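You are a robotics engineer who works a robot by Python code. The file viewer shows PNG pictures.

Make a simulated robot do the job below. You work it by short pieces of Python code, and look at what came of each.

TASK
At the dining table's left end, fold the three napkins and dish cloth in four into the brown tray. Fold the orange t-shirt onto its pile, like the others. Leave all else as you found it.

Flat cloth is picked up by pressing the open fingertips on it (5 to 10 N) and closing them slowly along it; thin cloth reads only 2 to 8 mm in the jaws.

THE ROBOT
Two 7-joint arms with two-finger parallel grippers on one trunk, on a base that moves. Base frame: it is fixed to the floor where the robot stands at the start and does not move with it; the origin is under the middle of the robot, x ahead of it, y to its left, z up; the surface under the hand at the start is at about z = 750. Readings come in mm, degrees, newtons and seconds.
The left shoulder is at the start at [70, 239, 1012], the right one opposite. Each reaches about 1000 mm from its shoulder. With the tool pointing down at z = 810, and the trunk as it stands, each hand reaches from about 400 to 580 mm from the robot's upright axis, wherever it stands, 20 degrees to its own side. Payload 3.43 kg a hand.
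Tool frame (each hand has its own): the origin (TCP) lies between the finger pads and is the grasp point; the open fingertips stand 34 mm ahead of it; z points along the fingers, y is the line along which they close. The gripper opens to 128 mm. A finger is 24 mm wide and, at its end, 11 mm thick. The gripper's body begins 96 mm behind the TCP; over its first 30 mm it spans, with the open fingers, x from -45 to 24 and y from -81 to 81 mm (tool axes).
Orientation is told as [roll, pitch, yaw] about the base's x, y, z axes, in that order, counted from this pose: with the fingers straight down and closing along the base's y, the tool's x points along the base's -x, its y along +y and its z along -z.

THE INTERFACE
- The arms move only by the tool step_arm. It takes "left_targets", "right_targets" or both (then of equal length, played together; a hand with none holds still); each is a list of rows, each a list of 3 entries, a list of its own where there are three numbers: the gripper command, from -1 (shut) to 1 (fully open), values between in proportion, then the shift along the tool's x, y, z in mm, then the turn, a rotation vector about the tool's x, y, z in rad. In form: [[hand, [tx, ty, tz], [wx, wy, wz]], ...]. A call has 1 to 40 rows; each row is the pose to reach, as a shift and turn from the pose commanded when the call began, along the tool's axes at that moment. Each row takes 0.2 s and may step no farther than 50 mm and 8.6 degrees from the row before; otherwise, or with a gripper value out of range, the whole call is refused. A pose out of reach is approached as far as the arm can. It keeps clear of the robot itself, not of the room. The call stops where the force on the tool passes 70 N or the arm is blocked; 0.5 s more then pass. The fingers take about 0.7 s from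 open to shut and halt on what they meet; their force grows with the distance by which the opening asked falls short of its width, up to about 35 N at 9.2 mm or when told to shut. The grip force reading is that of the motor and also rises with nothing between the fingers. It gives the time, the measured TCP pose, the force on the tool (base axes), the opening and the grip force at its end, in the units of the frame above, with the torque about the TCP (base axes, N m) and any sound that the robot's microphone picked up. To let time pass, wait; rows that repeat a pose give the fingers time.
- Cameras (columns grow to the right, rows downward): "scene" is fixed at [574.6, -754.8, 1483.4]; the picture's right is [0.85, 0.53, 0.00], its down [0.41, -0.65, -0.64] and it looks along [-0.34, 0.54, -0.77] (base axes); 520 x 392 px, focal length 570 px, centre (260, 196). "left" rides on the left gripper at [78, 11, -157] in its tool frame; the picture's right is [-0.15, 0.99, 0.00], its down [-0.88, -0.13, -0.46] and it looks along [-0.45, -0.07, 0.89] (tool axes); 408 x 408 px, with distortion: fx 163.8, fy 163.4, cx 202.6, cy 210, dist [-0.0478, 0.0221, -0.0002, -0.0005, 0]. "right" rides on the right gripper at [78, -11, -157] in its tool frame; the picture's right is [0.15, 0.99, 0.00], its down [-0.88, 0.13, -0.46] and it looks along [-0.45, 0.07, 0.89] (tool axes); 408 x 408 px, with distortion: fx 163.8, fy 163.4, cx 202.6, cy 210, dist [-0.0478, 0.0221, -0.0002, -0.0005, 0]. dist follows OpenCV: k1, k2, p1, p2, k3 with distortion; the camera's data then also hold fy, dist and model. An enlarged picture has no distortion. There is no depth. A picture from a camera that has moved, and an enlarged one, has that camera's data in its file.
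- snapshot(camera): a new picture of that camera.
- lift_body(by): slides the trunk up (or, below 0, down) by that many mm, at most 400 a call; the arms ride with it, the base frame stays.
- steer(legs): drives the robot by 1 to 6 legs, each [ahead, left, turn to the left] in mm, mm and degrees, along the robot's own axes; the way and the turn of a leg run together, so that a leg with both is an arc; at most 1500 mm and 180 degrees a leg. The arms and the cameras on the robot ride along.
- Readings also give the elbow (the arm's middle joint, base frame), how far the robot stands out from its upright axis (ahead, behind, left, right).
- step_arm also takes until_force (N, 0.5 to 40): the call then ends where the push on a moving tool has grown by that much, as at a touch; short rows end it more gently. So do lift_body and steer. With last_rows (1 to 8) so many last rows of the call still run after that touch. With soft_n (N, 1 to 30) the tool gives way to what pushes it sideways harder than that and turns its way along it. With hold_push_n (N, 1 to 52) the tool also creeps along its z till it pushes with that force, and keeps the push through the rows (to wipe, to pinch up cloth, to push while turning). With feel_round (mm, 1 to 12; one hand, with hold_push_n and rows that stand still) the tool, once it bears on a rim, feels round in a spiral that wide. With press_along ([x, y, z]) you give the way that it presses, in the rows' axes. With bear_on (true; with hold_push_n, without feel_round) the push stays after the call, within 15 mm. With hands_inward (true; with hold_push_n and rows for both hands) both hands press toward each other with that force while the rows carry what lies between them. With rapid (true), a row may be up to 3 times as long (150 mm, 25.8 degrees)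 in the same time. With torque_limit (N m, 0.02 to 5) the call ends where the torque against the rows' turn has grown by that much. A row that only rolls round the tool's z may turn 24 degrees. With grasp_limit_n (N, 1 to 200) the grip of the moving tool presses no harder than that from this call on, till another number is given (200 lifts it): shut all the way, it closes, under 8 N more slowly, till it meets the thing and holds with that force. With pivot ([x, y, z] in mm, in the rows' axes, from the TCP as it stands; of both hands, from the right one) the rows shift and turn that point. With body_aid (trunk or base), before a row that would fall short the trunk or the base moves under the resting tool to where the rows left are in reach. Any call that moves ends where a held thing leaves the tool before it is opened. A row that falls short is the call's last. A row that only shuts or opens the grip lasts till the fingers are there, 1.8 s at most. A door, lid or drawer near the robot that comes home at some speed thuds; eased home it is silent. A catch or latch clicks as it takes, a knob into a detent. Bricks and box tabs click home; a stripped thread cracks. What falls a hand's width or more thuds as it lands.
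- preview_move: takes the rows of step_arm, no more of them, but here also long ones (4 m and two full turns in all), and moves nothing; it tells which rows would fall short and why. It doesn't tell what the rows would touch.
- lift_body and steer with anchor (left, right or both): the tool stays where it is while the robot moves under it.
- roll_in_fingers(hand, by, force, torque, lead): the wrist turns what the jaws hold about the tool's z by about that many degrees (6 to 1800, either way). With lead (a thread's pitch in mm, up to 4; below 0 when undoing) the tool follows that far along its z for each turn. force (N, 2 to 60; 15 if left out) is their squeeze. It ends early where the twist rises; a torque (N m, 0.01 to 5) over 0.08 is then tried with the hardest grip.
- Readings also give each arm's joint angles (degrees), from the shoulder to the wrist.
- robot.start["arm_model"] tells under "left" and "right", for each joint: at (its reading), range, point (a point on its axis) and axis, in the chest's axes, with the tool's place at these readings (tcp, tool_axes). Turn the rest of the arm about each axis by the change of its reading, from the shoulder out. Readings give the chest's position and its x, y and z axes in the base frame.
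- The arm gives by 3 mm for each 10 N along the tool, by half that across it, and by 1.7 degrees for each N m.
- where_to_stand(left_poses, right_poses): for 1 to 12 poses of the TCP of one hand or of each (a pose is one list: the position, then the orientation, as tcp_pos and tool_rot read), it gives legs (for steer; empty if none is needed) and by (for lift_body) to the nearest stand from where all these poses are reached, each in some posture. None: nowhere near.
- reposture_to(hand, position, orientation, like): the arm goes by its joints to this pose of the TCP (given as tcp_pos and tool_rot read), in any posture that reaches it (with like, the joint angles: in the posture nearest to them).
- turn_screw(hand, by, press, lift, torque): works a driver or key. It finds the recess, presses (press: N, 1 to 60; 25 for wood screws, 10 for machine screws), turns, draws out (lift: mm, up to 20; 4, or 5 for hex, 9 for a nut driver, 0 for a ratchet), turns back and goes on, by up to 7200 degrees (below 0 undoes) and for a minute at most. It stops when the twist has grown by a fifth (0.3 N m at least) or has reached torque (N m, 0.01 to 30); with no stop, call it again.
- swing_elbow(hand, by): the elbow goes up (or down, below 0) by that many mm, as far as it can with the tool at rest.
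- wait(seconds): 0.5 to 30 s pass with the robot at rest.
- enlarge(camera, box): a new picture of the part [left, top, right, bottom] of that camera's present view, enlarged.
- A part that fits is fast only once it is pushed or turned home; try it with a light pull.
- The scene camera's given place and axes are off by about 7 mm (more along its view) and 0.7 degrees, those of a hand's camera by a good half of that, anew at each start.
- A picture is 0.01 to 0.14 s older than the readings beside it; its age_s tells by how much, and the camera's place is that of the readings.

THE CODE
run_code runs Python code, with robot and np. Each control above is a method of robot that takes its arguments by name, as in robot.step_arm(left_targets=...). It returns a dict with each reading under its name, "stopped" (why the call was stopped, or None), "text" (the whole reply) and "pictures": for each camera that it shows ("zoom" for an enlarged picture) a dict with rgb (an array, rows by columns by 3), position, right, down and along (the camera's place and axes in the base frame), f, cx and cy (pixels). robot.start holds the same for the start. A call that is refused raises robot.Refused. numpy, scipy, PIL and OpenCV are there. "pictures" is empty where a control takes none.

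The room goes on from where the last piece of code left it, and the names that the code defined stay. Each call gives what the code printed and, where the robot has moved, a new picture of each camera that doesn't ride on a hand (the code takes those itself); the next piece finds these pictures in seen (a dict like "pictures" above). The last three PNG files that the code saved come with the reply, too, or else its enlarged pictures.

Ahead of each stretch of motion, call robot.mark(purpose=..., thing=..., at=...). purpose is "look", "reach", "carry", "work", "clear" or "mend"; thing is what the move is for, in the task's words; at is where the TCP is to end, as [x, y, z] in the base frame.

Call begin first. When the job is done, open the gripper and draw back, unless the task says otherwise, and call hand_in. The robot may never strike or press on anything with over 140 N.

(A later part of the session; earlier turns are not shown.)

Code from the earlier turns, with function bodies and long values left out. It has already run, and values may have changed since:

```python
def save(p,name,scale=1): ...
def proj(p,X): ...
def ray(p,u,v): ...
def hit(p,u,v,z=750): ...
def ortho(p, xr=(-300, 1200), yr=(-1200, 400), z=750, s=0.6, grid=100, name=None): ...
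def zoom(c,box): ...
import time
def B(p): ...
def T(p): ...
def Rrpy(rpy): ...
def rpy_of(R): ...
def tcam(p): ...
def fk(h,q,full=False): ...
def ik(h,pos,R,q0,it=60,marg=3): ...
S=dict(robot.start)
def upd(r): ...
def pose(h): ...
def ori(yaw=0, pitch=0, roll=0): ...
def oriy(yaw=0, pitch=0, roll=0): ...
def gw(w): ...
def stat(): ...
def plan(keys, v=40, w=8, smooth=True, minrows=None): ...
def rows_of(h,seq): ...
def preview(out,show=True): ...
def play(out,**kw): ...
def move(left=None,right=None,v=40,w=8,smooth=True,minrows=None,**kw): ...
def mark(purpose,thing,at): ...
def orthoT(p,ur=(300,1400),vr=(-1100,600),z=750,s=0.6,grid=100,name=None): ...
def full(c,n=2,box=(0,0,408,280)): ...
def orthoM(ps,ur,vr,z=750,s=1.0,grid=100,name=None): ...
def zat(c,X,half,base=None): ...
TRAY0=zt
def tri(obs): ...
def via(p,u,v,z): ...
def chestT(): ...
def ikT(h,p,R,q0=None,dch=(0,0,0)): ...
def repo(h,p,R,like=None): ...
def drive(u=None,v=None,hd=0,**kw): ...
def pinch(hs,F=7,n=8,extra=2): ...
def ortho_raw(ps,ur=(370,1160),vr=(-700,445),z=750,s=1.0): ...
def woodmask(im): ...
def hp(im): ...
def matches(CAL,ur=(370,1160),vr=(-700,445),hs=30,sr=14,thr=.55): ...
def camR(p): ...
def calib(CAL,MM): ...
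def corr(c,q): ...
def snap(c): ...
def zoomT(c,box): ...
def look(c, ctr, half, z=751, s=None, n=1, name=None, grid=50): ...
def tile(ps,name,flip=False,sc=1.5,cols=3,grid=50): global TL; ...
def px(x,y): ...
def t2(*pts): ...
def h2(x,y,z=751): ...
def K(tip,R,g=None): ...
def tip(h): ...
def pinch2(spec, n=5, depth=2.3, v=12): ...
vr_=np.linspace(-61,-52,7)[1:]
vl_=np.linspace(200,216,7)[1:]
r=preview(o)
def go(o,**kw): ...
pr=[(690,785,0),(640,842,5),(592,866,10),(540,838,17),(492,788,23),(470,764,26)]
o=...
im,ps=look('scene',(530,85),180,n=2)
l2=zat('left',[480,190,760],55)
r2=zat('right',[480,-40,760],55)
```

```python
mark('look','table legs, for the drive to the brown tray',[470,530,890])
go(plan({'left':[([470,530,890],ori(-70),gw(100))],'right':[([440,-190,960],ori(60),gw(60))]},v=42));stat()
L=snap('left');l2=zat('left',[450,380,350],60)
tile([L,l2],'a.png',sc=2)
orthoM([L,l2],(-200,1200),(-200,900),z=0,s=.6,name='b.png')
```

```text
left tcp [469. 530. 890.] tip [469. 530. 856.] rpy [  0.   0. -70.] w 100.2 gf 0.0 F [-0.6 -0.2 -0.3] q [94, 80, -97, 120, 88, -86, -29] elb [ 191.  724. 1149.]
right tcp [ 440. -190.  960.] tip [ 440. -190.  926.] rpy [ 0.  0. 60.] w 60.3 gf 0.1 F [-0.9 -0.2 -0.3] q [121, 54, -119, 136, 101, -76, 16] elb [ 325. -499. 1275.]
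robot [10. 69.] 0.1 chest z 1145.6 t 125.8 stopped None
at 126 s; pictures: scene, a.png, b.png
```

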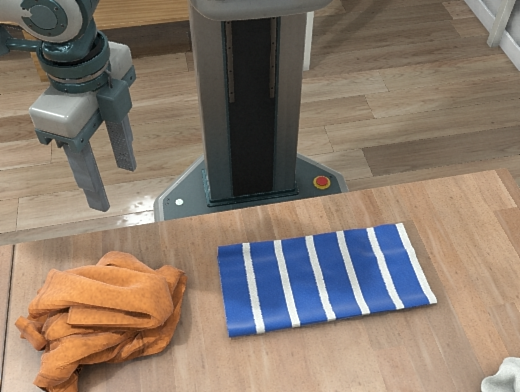

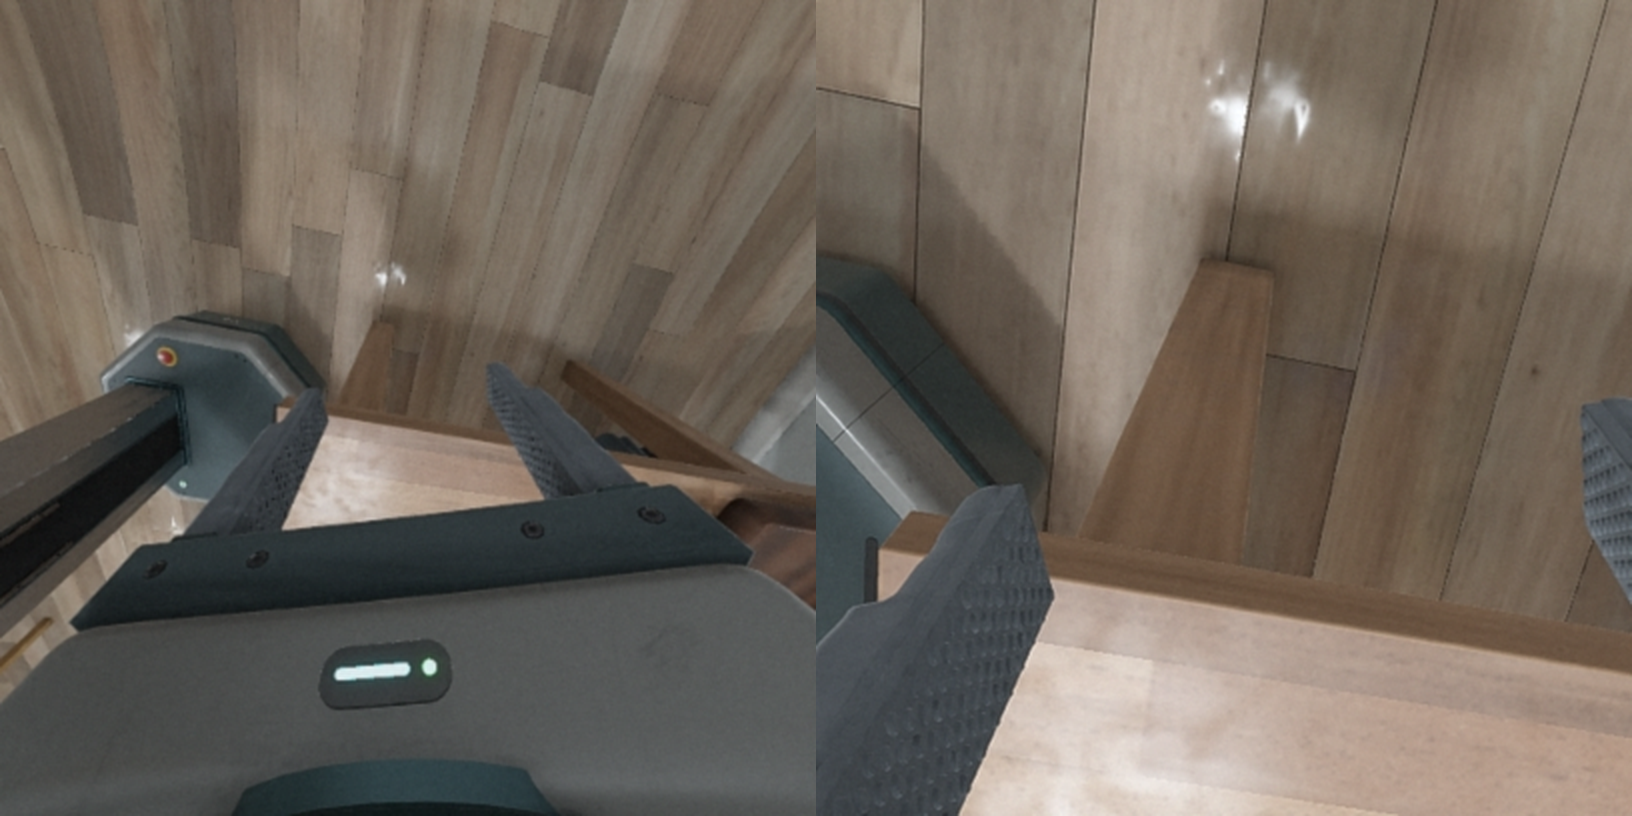

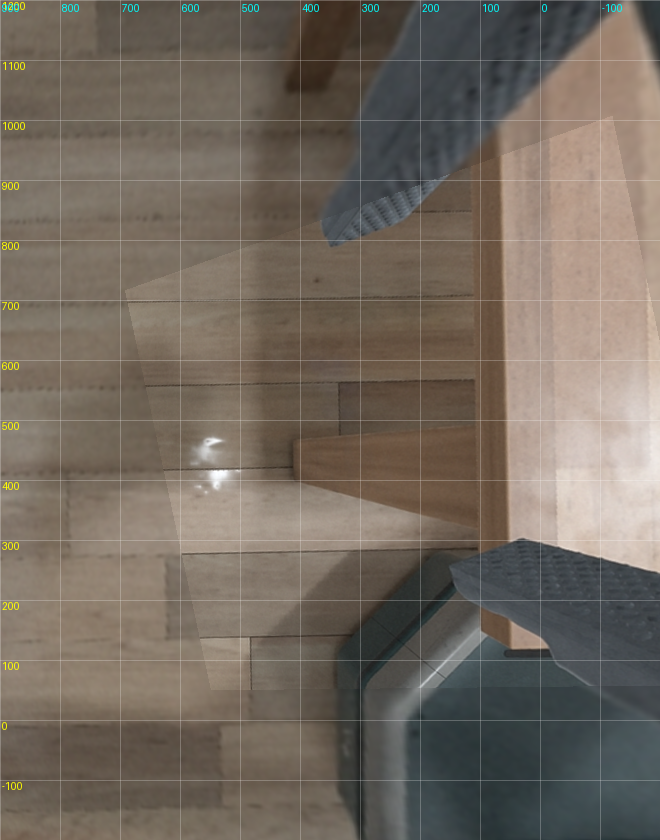

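```python
mark('reach','dish cloth',[513,81,786])
go(plan({'left':[K([500,200,830],ori(-20),gw(60)),K([513,81,785],ori(0),gw(50))]},v=[45,30]))
def pinch2(spec,depth=2.5,n=3,first=True):
    keys={}
    for h,(u,vv,z,R,w) in spec.items():
        keys[h]=[K([u,vv,z+5],R,gw(w)),K([u,vv,z-depth],R,gw(w))]+[K([u,vv,z-depth-.15*(i+1)],R,gw(w+(12.5-w)*(i+1)/n)) for i in range(n)]+[K([u,vv,z-depth],R,-1),K([u,vv,z-depth],R,-1)]
    return play(plan(keys,v=[30,5]+[10]*(n+2),smooth=False,minrows=[2,2]+[1]*(n+2)))
t0=S['clock'];r=pinch2({'left':(513,81,752.3,ori(0),50)},n=4);stat();print(S['clock']-t0)
l2=zat('left',[513,81,760],70);s2=zat('scene',[513,81,760],120)
tile([l2,s2],'a.png',sc=1.4)
```

```text
left tcp [513.  81. 786.] tip [513.  81. 752.] rpy [-0.  0. -0.] w 3.9 gf 6.4 F [ 0.2 -0.6  5. ] q [83, 18, -100, 110, 79, -80, 93] elb [ 494.  414. 1086.]
right tcp [ 440. -191.  960.] tip [ 440. -191.  926.] rpy [ 0.  0. 60.] w 60.3 gf 0.0 F [ 0.  -0.3 -0.2] q [122, 54, -119, 136, 101, -76, 16] elb [ 325. -499. 1275.]
robot [10. 69.] 0.1 chest z 1144.6 t 137.6 stopped None
7.400000000000006
at 138 s; pictures: scene, a.png
```

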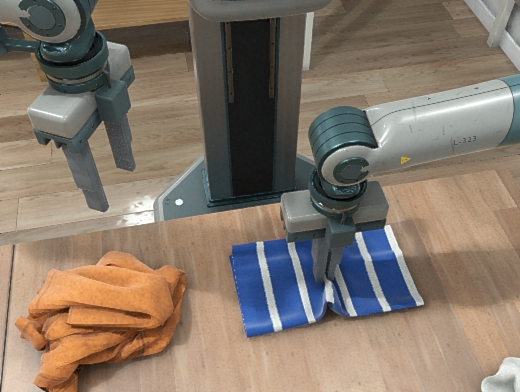

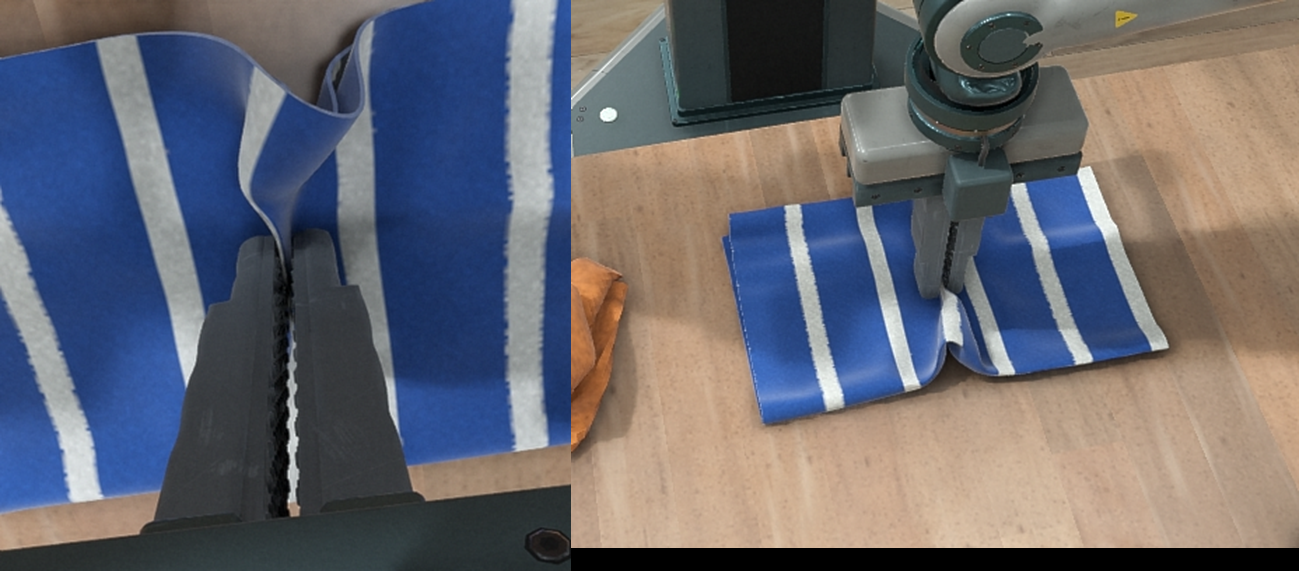

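```python
mark('work','dish cloth',[560,110,960])
go(plan({'left':[K([513,81,790],ori(0),-1),K([520,85,880],ori(0)),K([560,100,930],ori(0))]},v=[12,22,22]));stat();time.sleep(1)
l2=zat('left',[560,100,880],70);s2=zat('scene',[560,100,870],120);r2=zat('right',[560,100,850],50)
tile([l2,s2,r2],'a.png',sc=1.4)
```

```text
left tcp [559. 100. 962.] tip [559. 100. 928.] rpy [-0.  0. -0.] w 3.6 gf 6.5 F [-0.5  0.1  0. ] q [97, 21, -90, 105, 96, -91, 84] elb [ 490.  433. 1192.]
right tcp [ 440. -191.  960.] tip [ 440. -191.  926.] rpy [ 0.  0. 60.] w 60.3 gf 0.0 F [-0.1 -0.2 -0.2] q [122, 54, -119, 136, 101, -76, 16] elb [ 324. -500. 1275.]
robot [10. 69.] 0.1 chest z 1144.8 t 140.5 stopped None
at 143 s; pictures: scene, a.png
```

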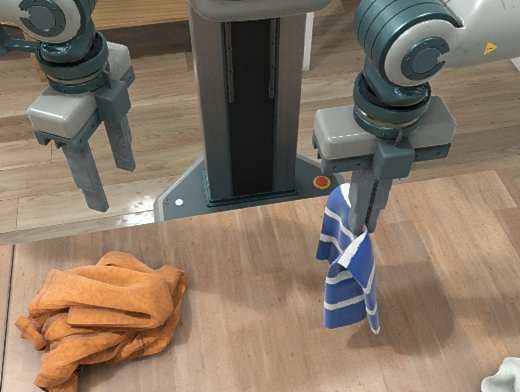

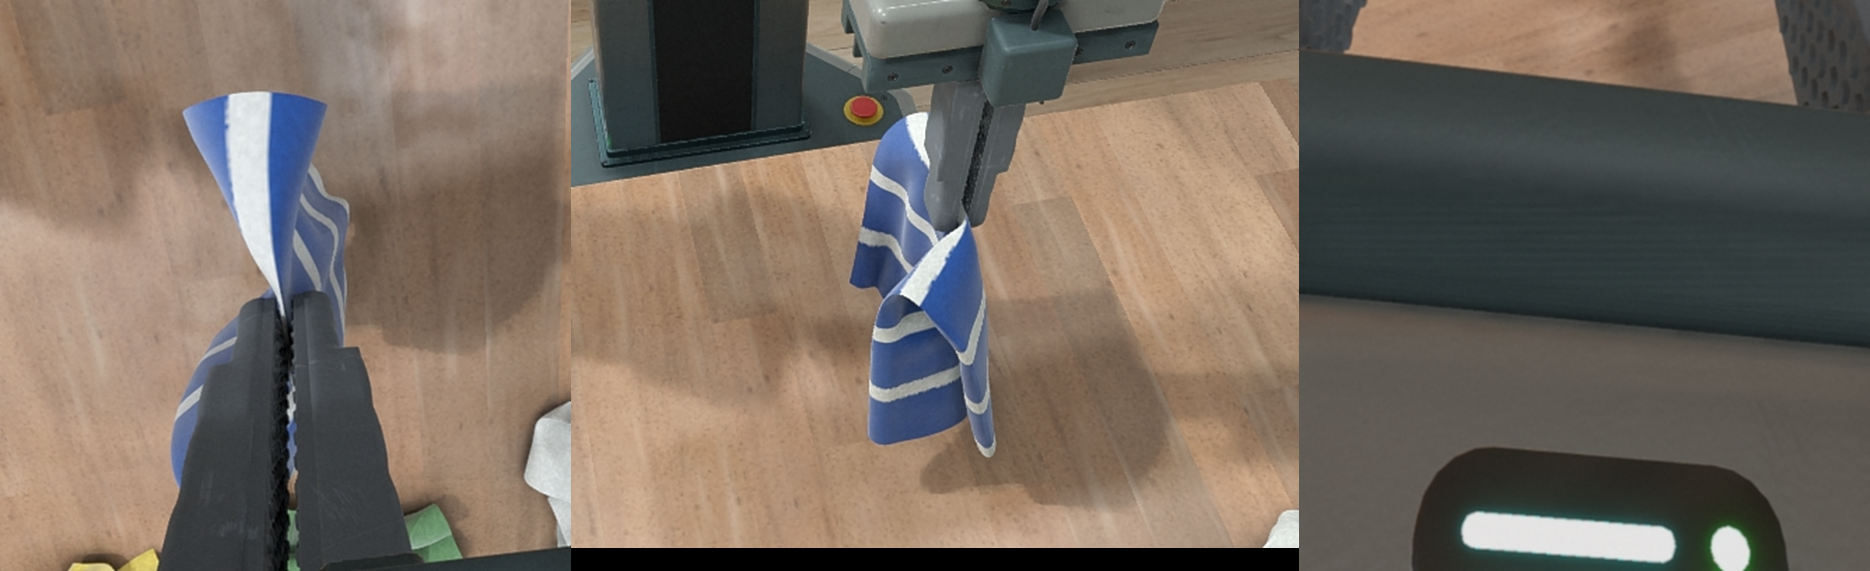

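```python
mark('carry','dish cloth',[990,130,1015])
go(plan({'left':[K([640,150,975],ori(0)),K([745,185,982],ori(0))]},v=30))
r=drive(245,10);stat()
L=snap('left');l2=zat('left',[1015,315,770],75);s2=zat('right',[1015,315,770],45)
tile([L,l2,s2],'a.png',sc=1.5)
```

```text
left tcp [ 976.  123. 1017.] tip [976. 123. 983.] rpy [ 0. -0. -0.] w 3.6 gf 6.9 F [-0.3  0.1 -0.2] q [100, 18, -90, 66, 96, -96, 48] elb [ 723.  352. 1215.]
right tcp [ 672. -253.  959.] tip [ 672. -253.  925.] rpy [ 0.  0. 60.] w 60.3 gf 0.1 F [-0.5 -0.7 -0.4] q [122, 54, -119, 136, 101, -76, 16] elb [ 554. -561. 1276.]
robot [242.   9.] -0.1 chest z 1144.9 t 147.6 stopped None
at 150 s; pictures: scene, a.png
```

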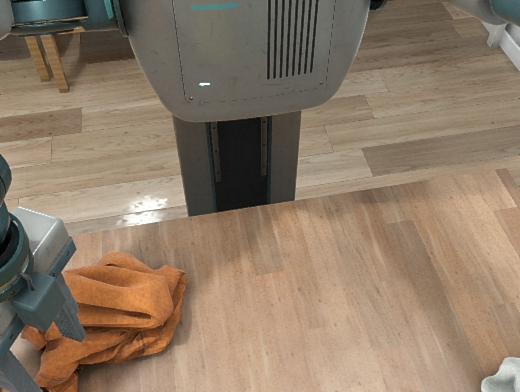

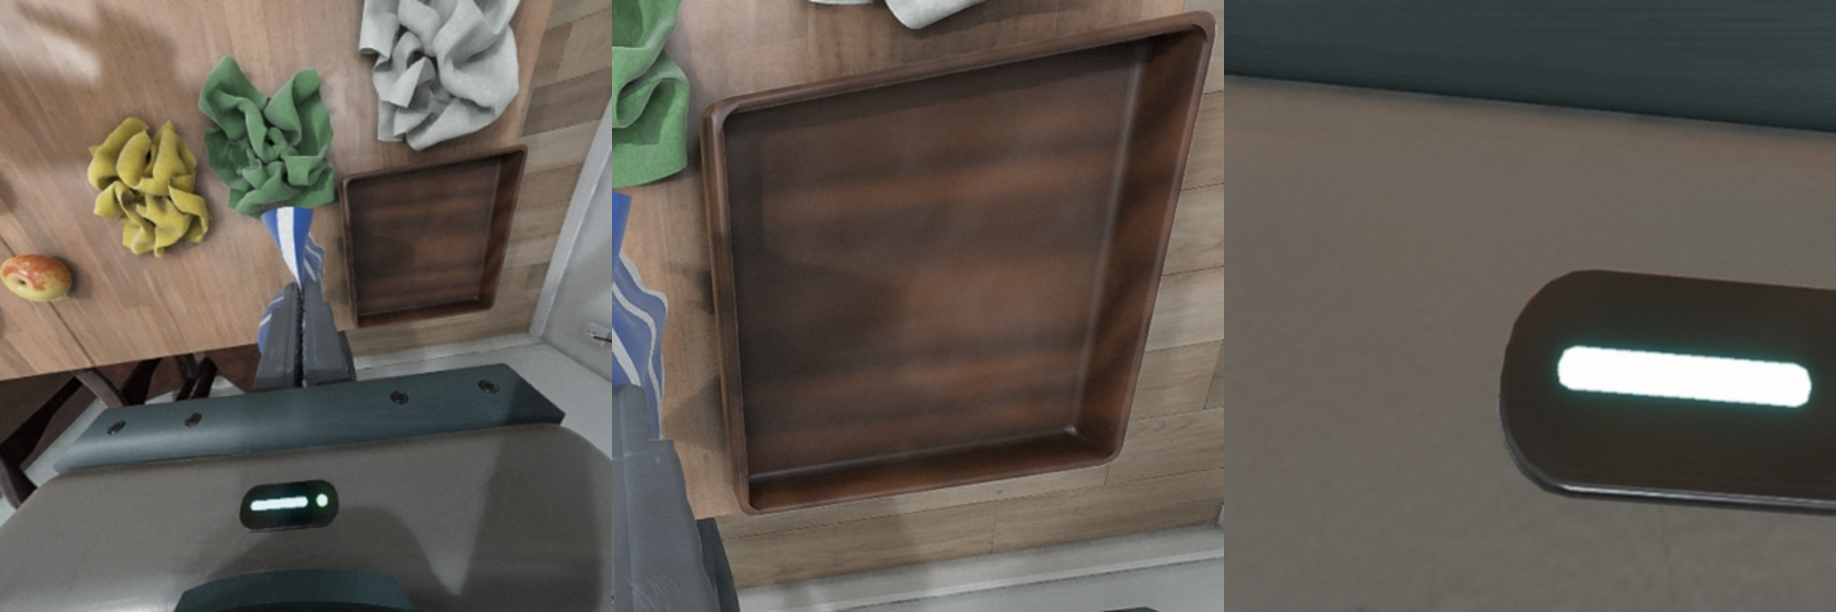

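```python
T0=corr('left',TRAY0)
f=lambda x,y:(407-x/1.3,407-(y-530)/1.3)
print(tri([(T0,f(95,709)),px(1116,459)]),tri([(T0,f(440,665)),px(742,511)]),tri([(T0,f(492,876)),px(705,105)]))
print('floor',tri([(T0,f(119,754)),px(1072,431)]))
orthoM([l2],(860,1180),(150,470),z=790,s=2.5,grid=50,name='a.png')
NV1={}
for nm,c in(('yellow',(880,-90)),('green',(840,95)),('white',(785,320))):
    NV1[nm]=look('left',c,125,z=765,n=2)
tile([NV1['green'][0],NV1['yellow'][0]],'b.png',sc=1);tile([NV1['white'][0]],'c.png',sc=1)
```

```text
(array([1128.3,  445.1,  790.3]), [0.3, 0.3]) (array([1129.8,  198.9,  792.2]), [0.4, 0.4]) (array([888.5, 192.9, 795.1]), [2.4, 2.4])
floor (array([1122. ,  437.3,  755.6]), [0.1, 0.1])
at 150 s; pictures: a.png, b.png, c.png
```

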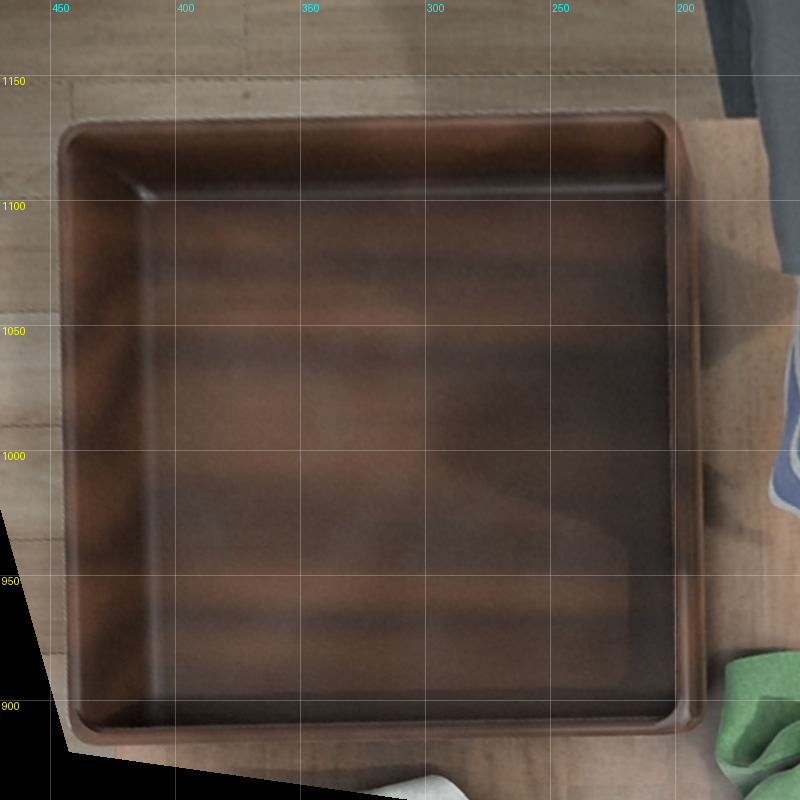

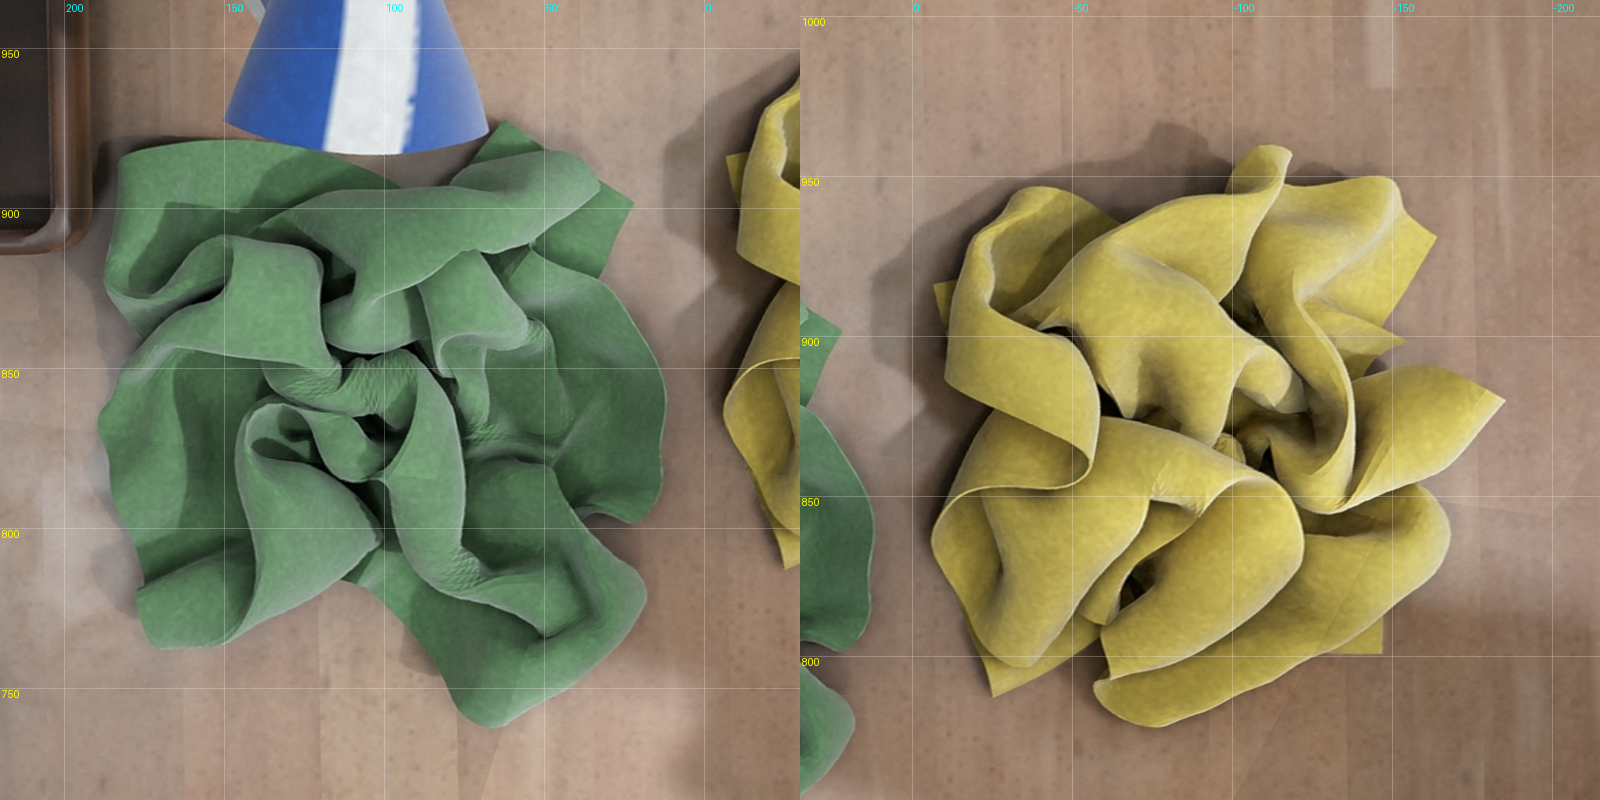

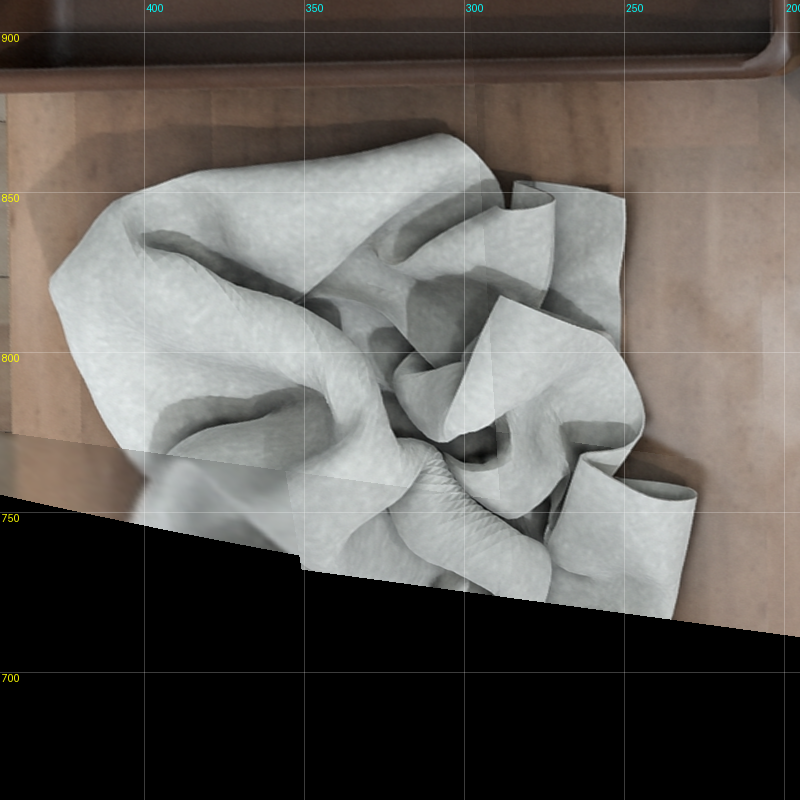

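```python
mark('carry','dish cloth',[1006,388,795])
pr=[(125,925,0),(160,897,0),(230,885,-8),(290,858,-18),(330,822,-25),(358,785,-30),(368,769,-30)]
go(plan({'left':[K([1006,vv,z],ori(0,0,r_)) for vv,z,r_ in pr]},v=[22,15,18,18,18,15,10]));stat()
L=snap('left');im,ps=look('left',(1008,321),130,z=758,n=2)
tile([L,im],'a.png',sc=1)
```

```text
left tcp [1005.  386.  799.] tip [1005.  369.  770.] rpy [-30.   0.   0.] w 3.6 gf 6.5 F [-0.   1.1  1. ] q [75, 36, -79, 37, 111, -83, -4] elb [ 667.  472. 1059.]
right tcp [ 671. -251.  960.] tip [ 671. -252.  926.] rpy [ 0.  0. 60.] w 60.3 gf 0.2 F [-0.6 -0.4 -0.3] q [122, 54, -119, 136, 101, -76, 16] elb [ 554. -561. 1276.]
robot [242.   9.] -0.1 chest z 1144.9 t 155.7 stopped None
at 156 s; pictures: scene, a.png
```

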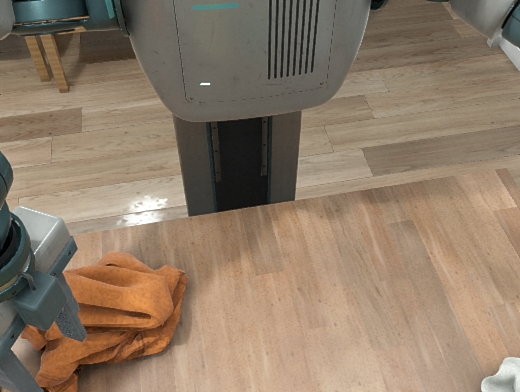

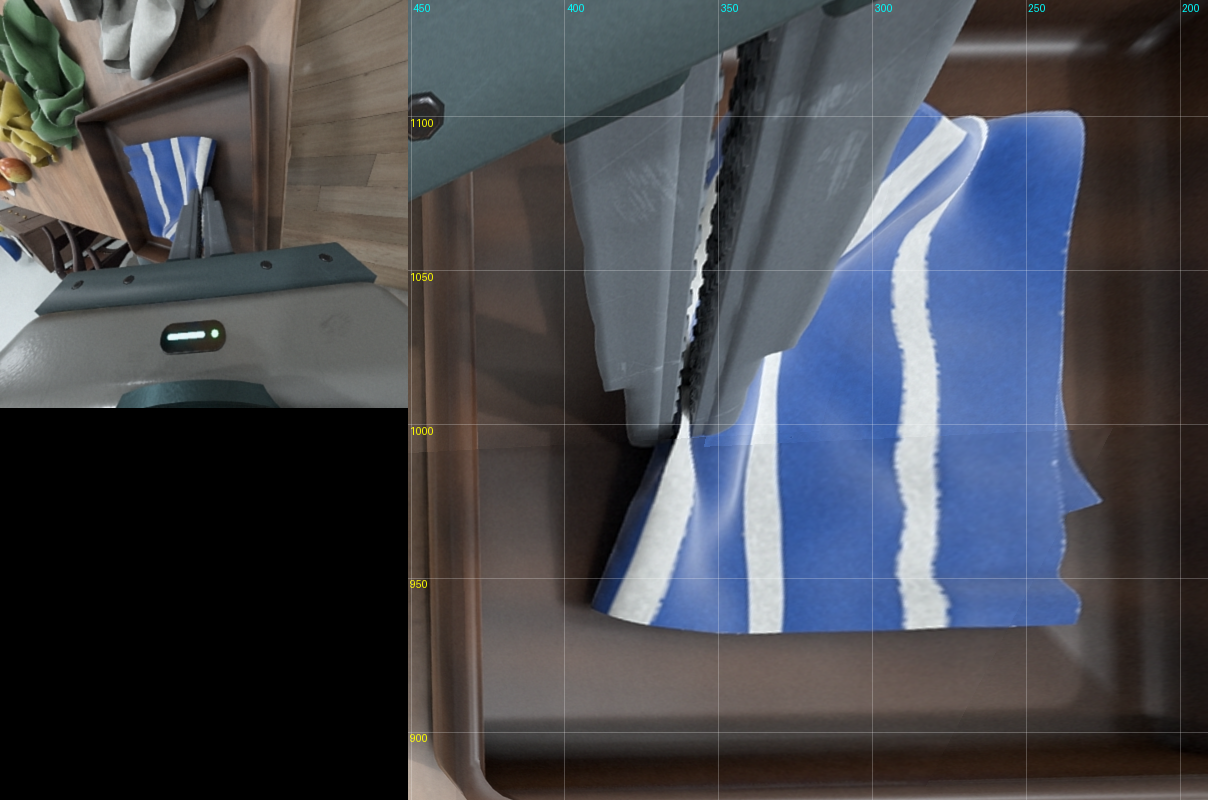

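```python
l2=zat('left',[1010,310,765],65);Rr=snap('right')
tile([l2,Rr],'a.png',sc=2)
```

```text
at 156 s; pictures: a.png
```

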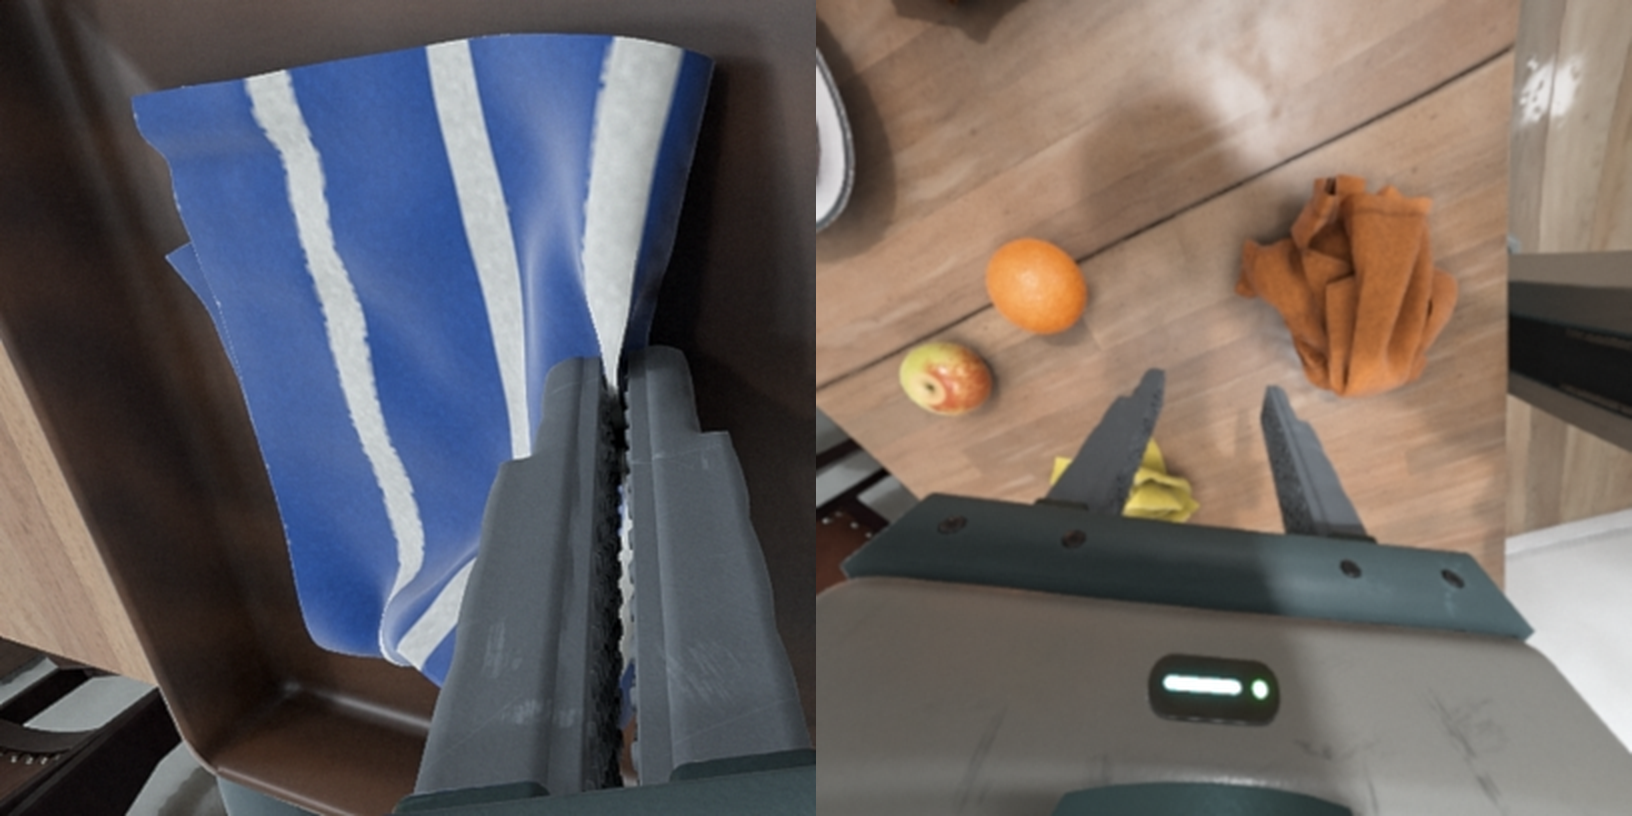

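```python
mark('clear','dish cloth',[990,380,920])
go(plan({'left':[K([1006,369,771],ori(0,0,-26),gw(24)),K([1006,392,768],ori(0,0,-12),gw(26)),K([1006,408,772],ori(0,0,-5),gw(26)),K([1000,405,830],ori(0),gw(60)),K([975,345,900],ori(0),gw(128))]},v=[10,10,10,25,35],minrows=[3,1,1,1,1]));stat()
l2=zat('left',[1010,321,765],70);im,ps=look('left',(1008,321),130,z=758,n=2)
tile([l2,im],'a.png',sc=1)
```

```text
left tcp [975. 344. 934.] tip [975. 344. 900.] rpy [ 0. -0.  0.] w 128.1 gf 0.0 F [-0.1  0.2 -0.3] q [93, 39, -91, 70, 91, -92, 31] elb [ 665.  492. 1161.]
right tcp [ 671. -252.  960.] tip [ 671. -252.  926.] rpy [ 0.  0. 60.] w 60.3 gf 0.0 F [-0.9  0.  -0.1] q [122, 54, -119, 136, 101, -76, 16] elb [ 554. -561. 1275.]
robot [242.   9.] -0.0 chest z 1143.9 t 158.8 stopped None
at 159 s; pictures: scene, a.png
```

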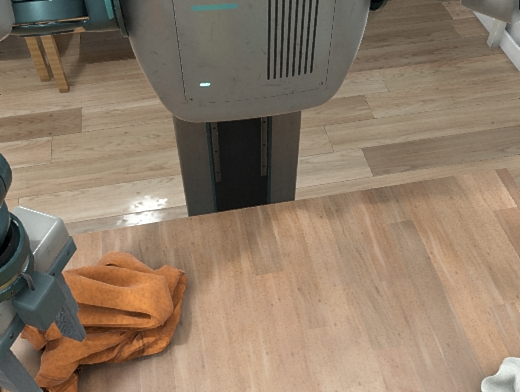

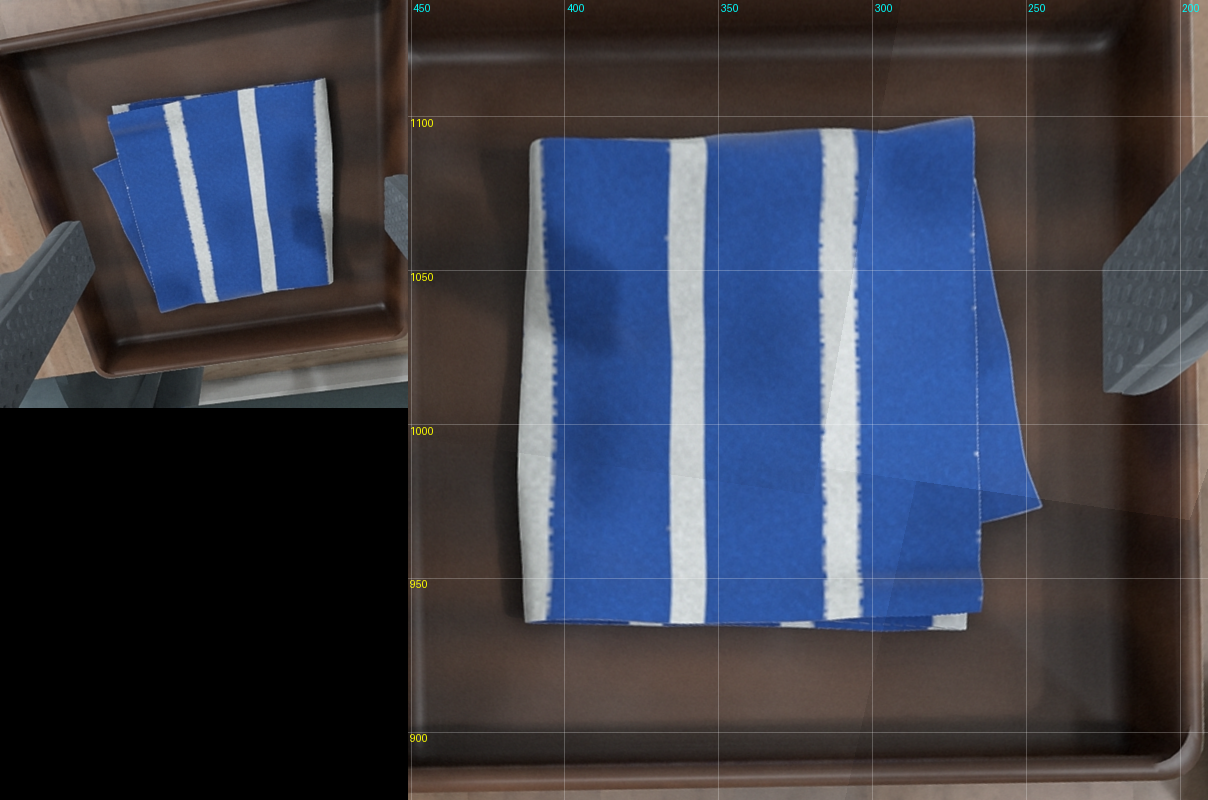

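```python
W_old=zat('left',[810,290,780],40)
mark('reach','white napkin',[810,300,910])
go(plan({'left':[K([815,300,880],ori(0),gw(100))]},v=35));stat()
w1=zat('left',[805,290,780],45);w0=NV1['white'][1]
imw=orthoM(w0,(740,880),(220,360),z=780,s=4,grid=20);imw1=orthoM([w1],(740,880),(220,360),z=780,s=4,grid=20);imw2=orthoM([W_old],(740,880),(220,360),z=780,s=4,grid=20)
tile([imw,imw1,imw2],'a.png',sc=1)
look('left',(785,325),125,z=765,n=2,name='b.png');
```

```text
left tcp [815. 300. 914.] tip [815. 300. 880.] rpy [0. 0. 0.] w 99.9 gf 0.1 F [0.1 0.3 0.2] q [92, 52, -92, 109, 91, -89, 57] elb [ 601.  566. 1156.]
right tcp [ 671. -252.  959.] tip [ 671. -252.  925.] rpy [ 0.  0. 60.] w 60.3 gf 0.0 F [-0.7 -0.9 -0.5] q [121, 54, -119, 136, 101, -76, 16] elb [ 555. -560. 1275.]
robot [242.   9.] -0.1 chest z 1145.0 t 160.3 stopped None
at 160 s; pictures: scene, a.png, b.png
```

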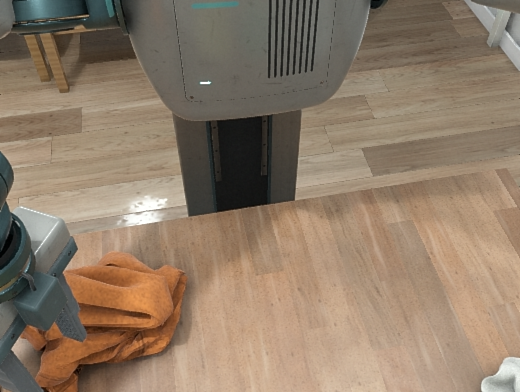

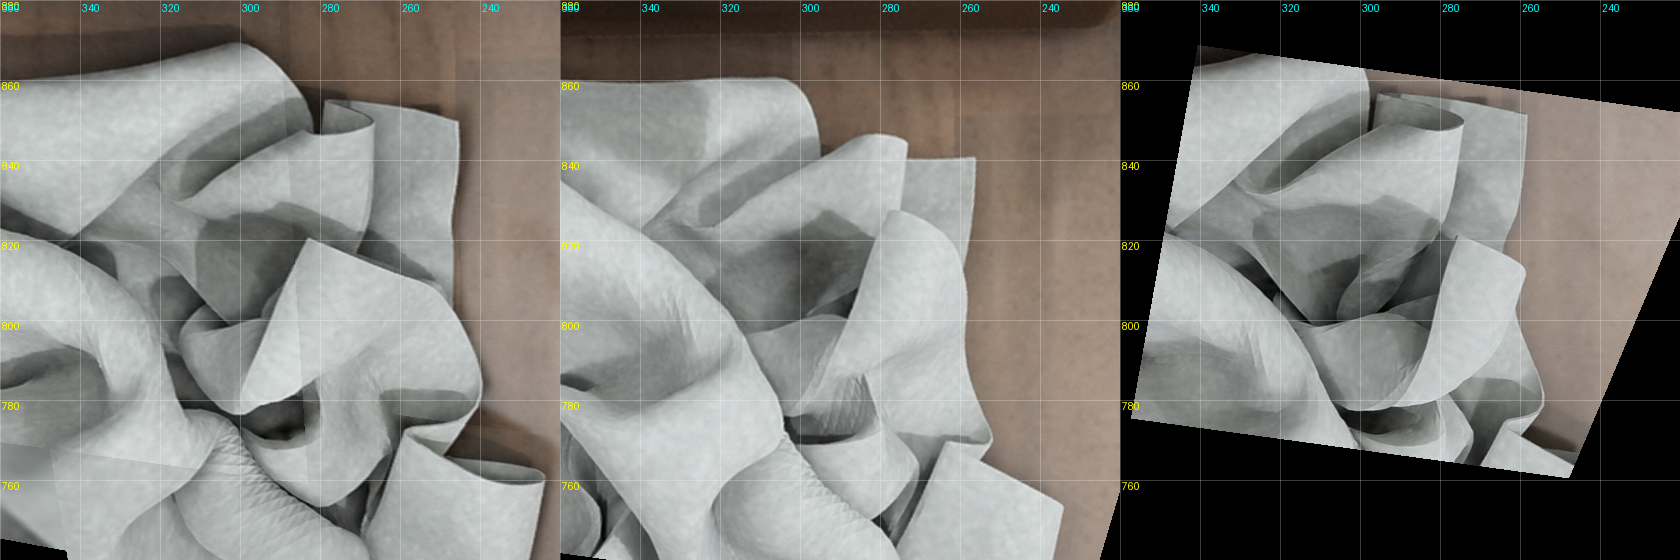

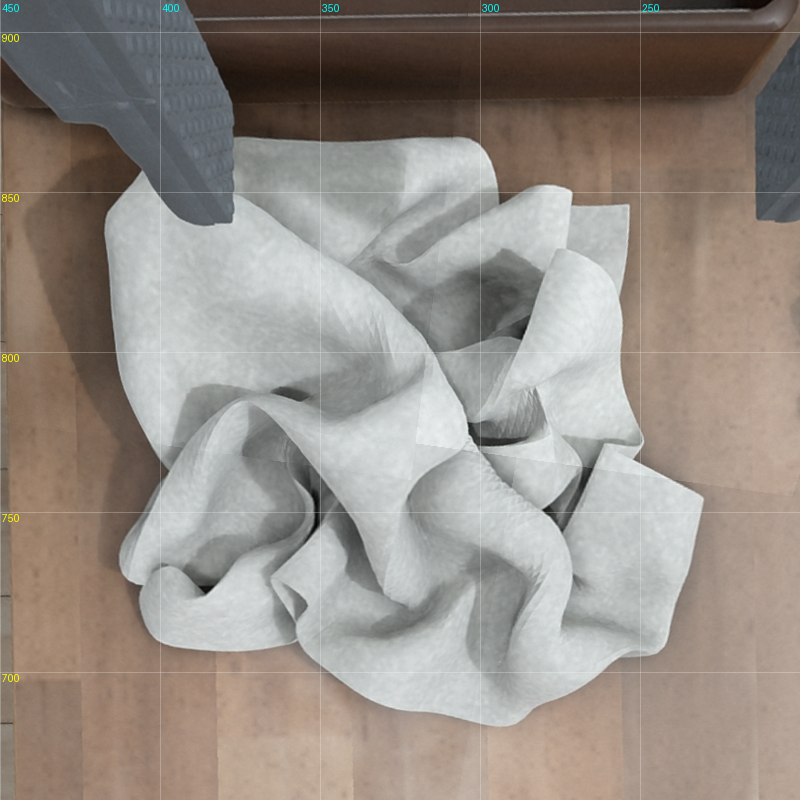

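```python
def tv(*obs,z=780):  # (picture list or picture, u, v) read off ortho views at height z
    return tri([((p[0] if isinstance(p,list) else p),via(p[0] if isinstance(p,list) else p,u,v,z)) for p,u,v in obs])
print('W1',tv((w0,849.5,245.5),(w1,840.5,256.5),(W_old,851.5,258.5)))
print('apex',tv((w0,820.3,283),(w1,827.3,277.5),(W_old,821,276)))
print('pleat',tv((w0,849,267),(w1,844.5,273.3),(W_old,850,274.2)))
mark('reach','white napkin',[833,235,800])
go(plan({'left':[K([830,255,835],ori(55),gw(50)),K([833,230,790],ori(90),gw(28))]},v=25,w=8.4));stat()
im,ps=look('left',(830,260),50,grid=20,name='a.png')
```

```text
W1 (array([847.9, 251.9, 758.7]), [0.9, 0.6, 0.5])
apex (array([823.3, 278.8, 791.5]), [0.8, 0.3, 0.5])
pleat (array([848.2, 271.3, 768.8]), [0.7, 0.7, 0.1])
left tcp [833. 229. 824.] tip [833. 229. 791.] rpy [ 0.  0. 90.] w 27.9 gf 0.1 F [-0.4 -0.   0.3] q [84, 42, -94, 105, 84, -83, 153] elb [ 648.  512. 1108.]
right tcp [ 671. -252.  960.] tip [ 671. -252.  926.] rpy [ 0.  0. 60.] w 60.3 gf 0.1 F [-0.4 -0.   0. ] q [121, 54, -119, 136, 101, -76, 16] elb [ 554. -561. 1275.]
robot [242.   9.] -0.1 chest z 1145.2 t 163.1 stopped None
at 163 s; pictures: scene, a.png
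```

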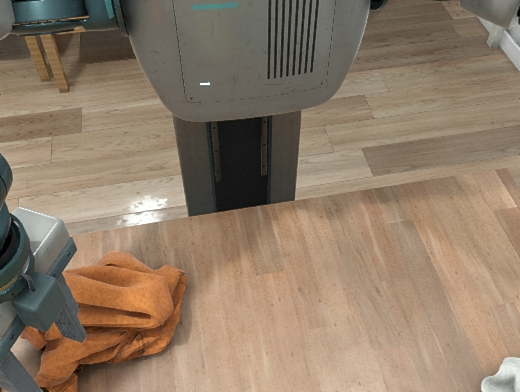

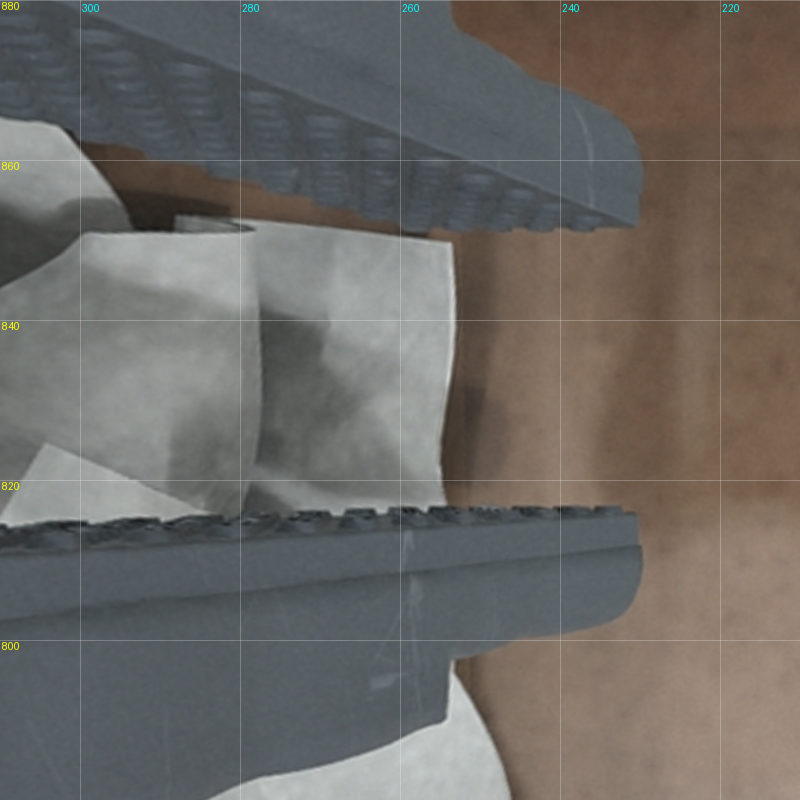

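```python
mark('reach','white napkin',[831,259,785])
go(plan({'left':[K([831,240,769],ori(90)),K([831,259,766],ori(90))]},v=15))
r=pinch2({'left':(831,259,751,ori(90),28)},n=3);stat()
l2=zat('left',[831,259,760],45);tile([l2],'a.png',sc=1.4)
```

```text
left tcp [832. 258. 785.] tip [832. 258. 751.] rpy [-0. -0. 90.] w 0.0 gf 27.0 F [-1.1  0.5  6.9] q [81, 45, -96, 103, 80, -79, 150] elb [ 635.  526. 1091.]
right tcp [ 671. -252.  960.] tip [ 671. -252.  926.] rpy [ 0.  0. 60.] w 60.3 gf 0.1 F [-0.7 -0.  -0.3] q [121, 54, -119, 136, 101, -76, 16] elb [ 554. -561. 1274.]
robot [242.   9.] -0.1 chest z 1144.1 t 172.4 stopped None
at 172 s; pictures: scene, a.png
```

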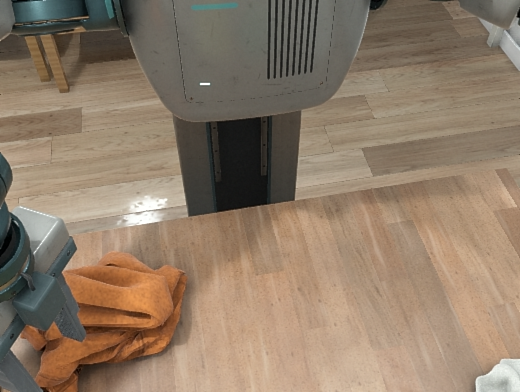

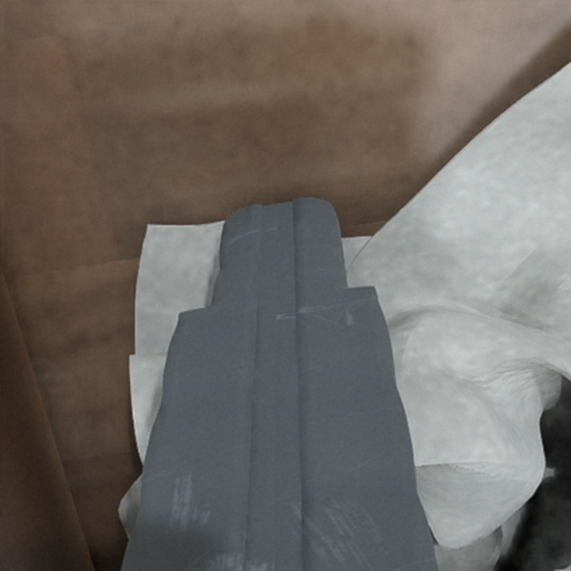

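```python
print(T(S['left_torque']))
mark('mend','white napkin',[835,245,810])
go(plan({'left':[K([832,258,762],ori(90),-1),K([836,245,778],ori(90),gw(50))]},v=15,minrows=[1,2]));stat();print(T(S['left_torque']))
im,ps=look('left',(830,260),50,grid=20);tile([im,ps[-1]],'a.png',sc=1)
```

```text
[0.04787375 0.0510696  0.01      ]
left tcp [836. 246. 809.] tip [836. 245. 775.] rpy [ 0.  0. 90.] w 50.1 gf 0.1 F [-0.3  0.4  0.5] q [83, 44, -95, 104, 83, -82, 150] elb [ 641.  520. 1100.]
right tcp [ 671. -252.  960.] tip [ 671. -252.  926.] rpy [ 0.  0. 60.] w 60.3 gf 0.1 F [-0.9 -0.9 -0.3] q [121, 54, -119, 136, 101, -76, 16] elb [ 554. -561. 1275.]
robot [242.   9.] -0.1 chest z 1144.1 t 173.5 stopped None
[-0.0975737  -0.04560014 -0.01      ]
at 173 s; pictures: scene, a.png
```

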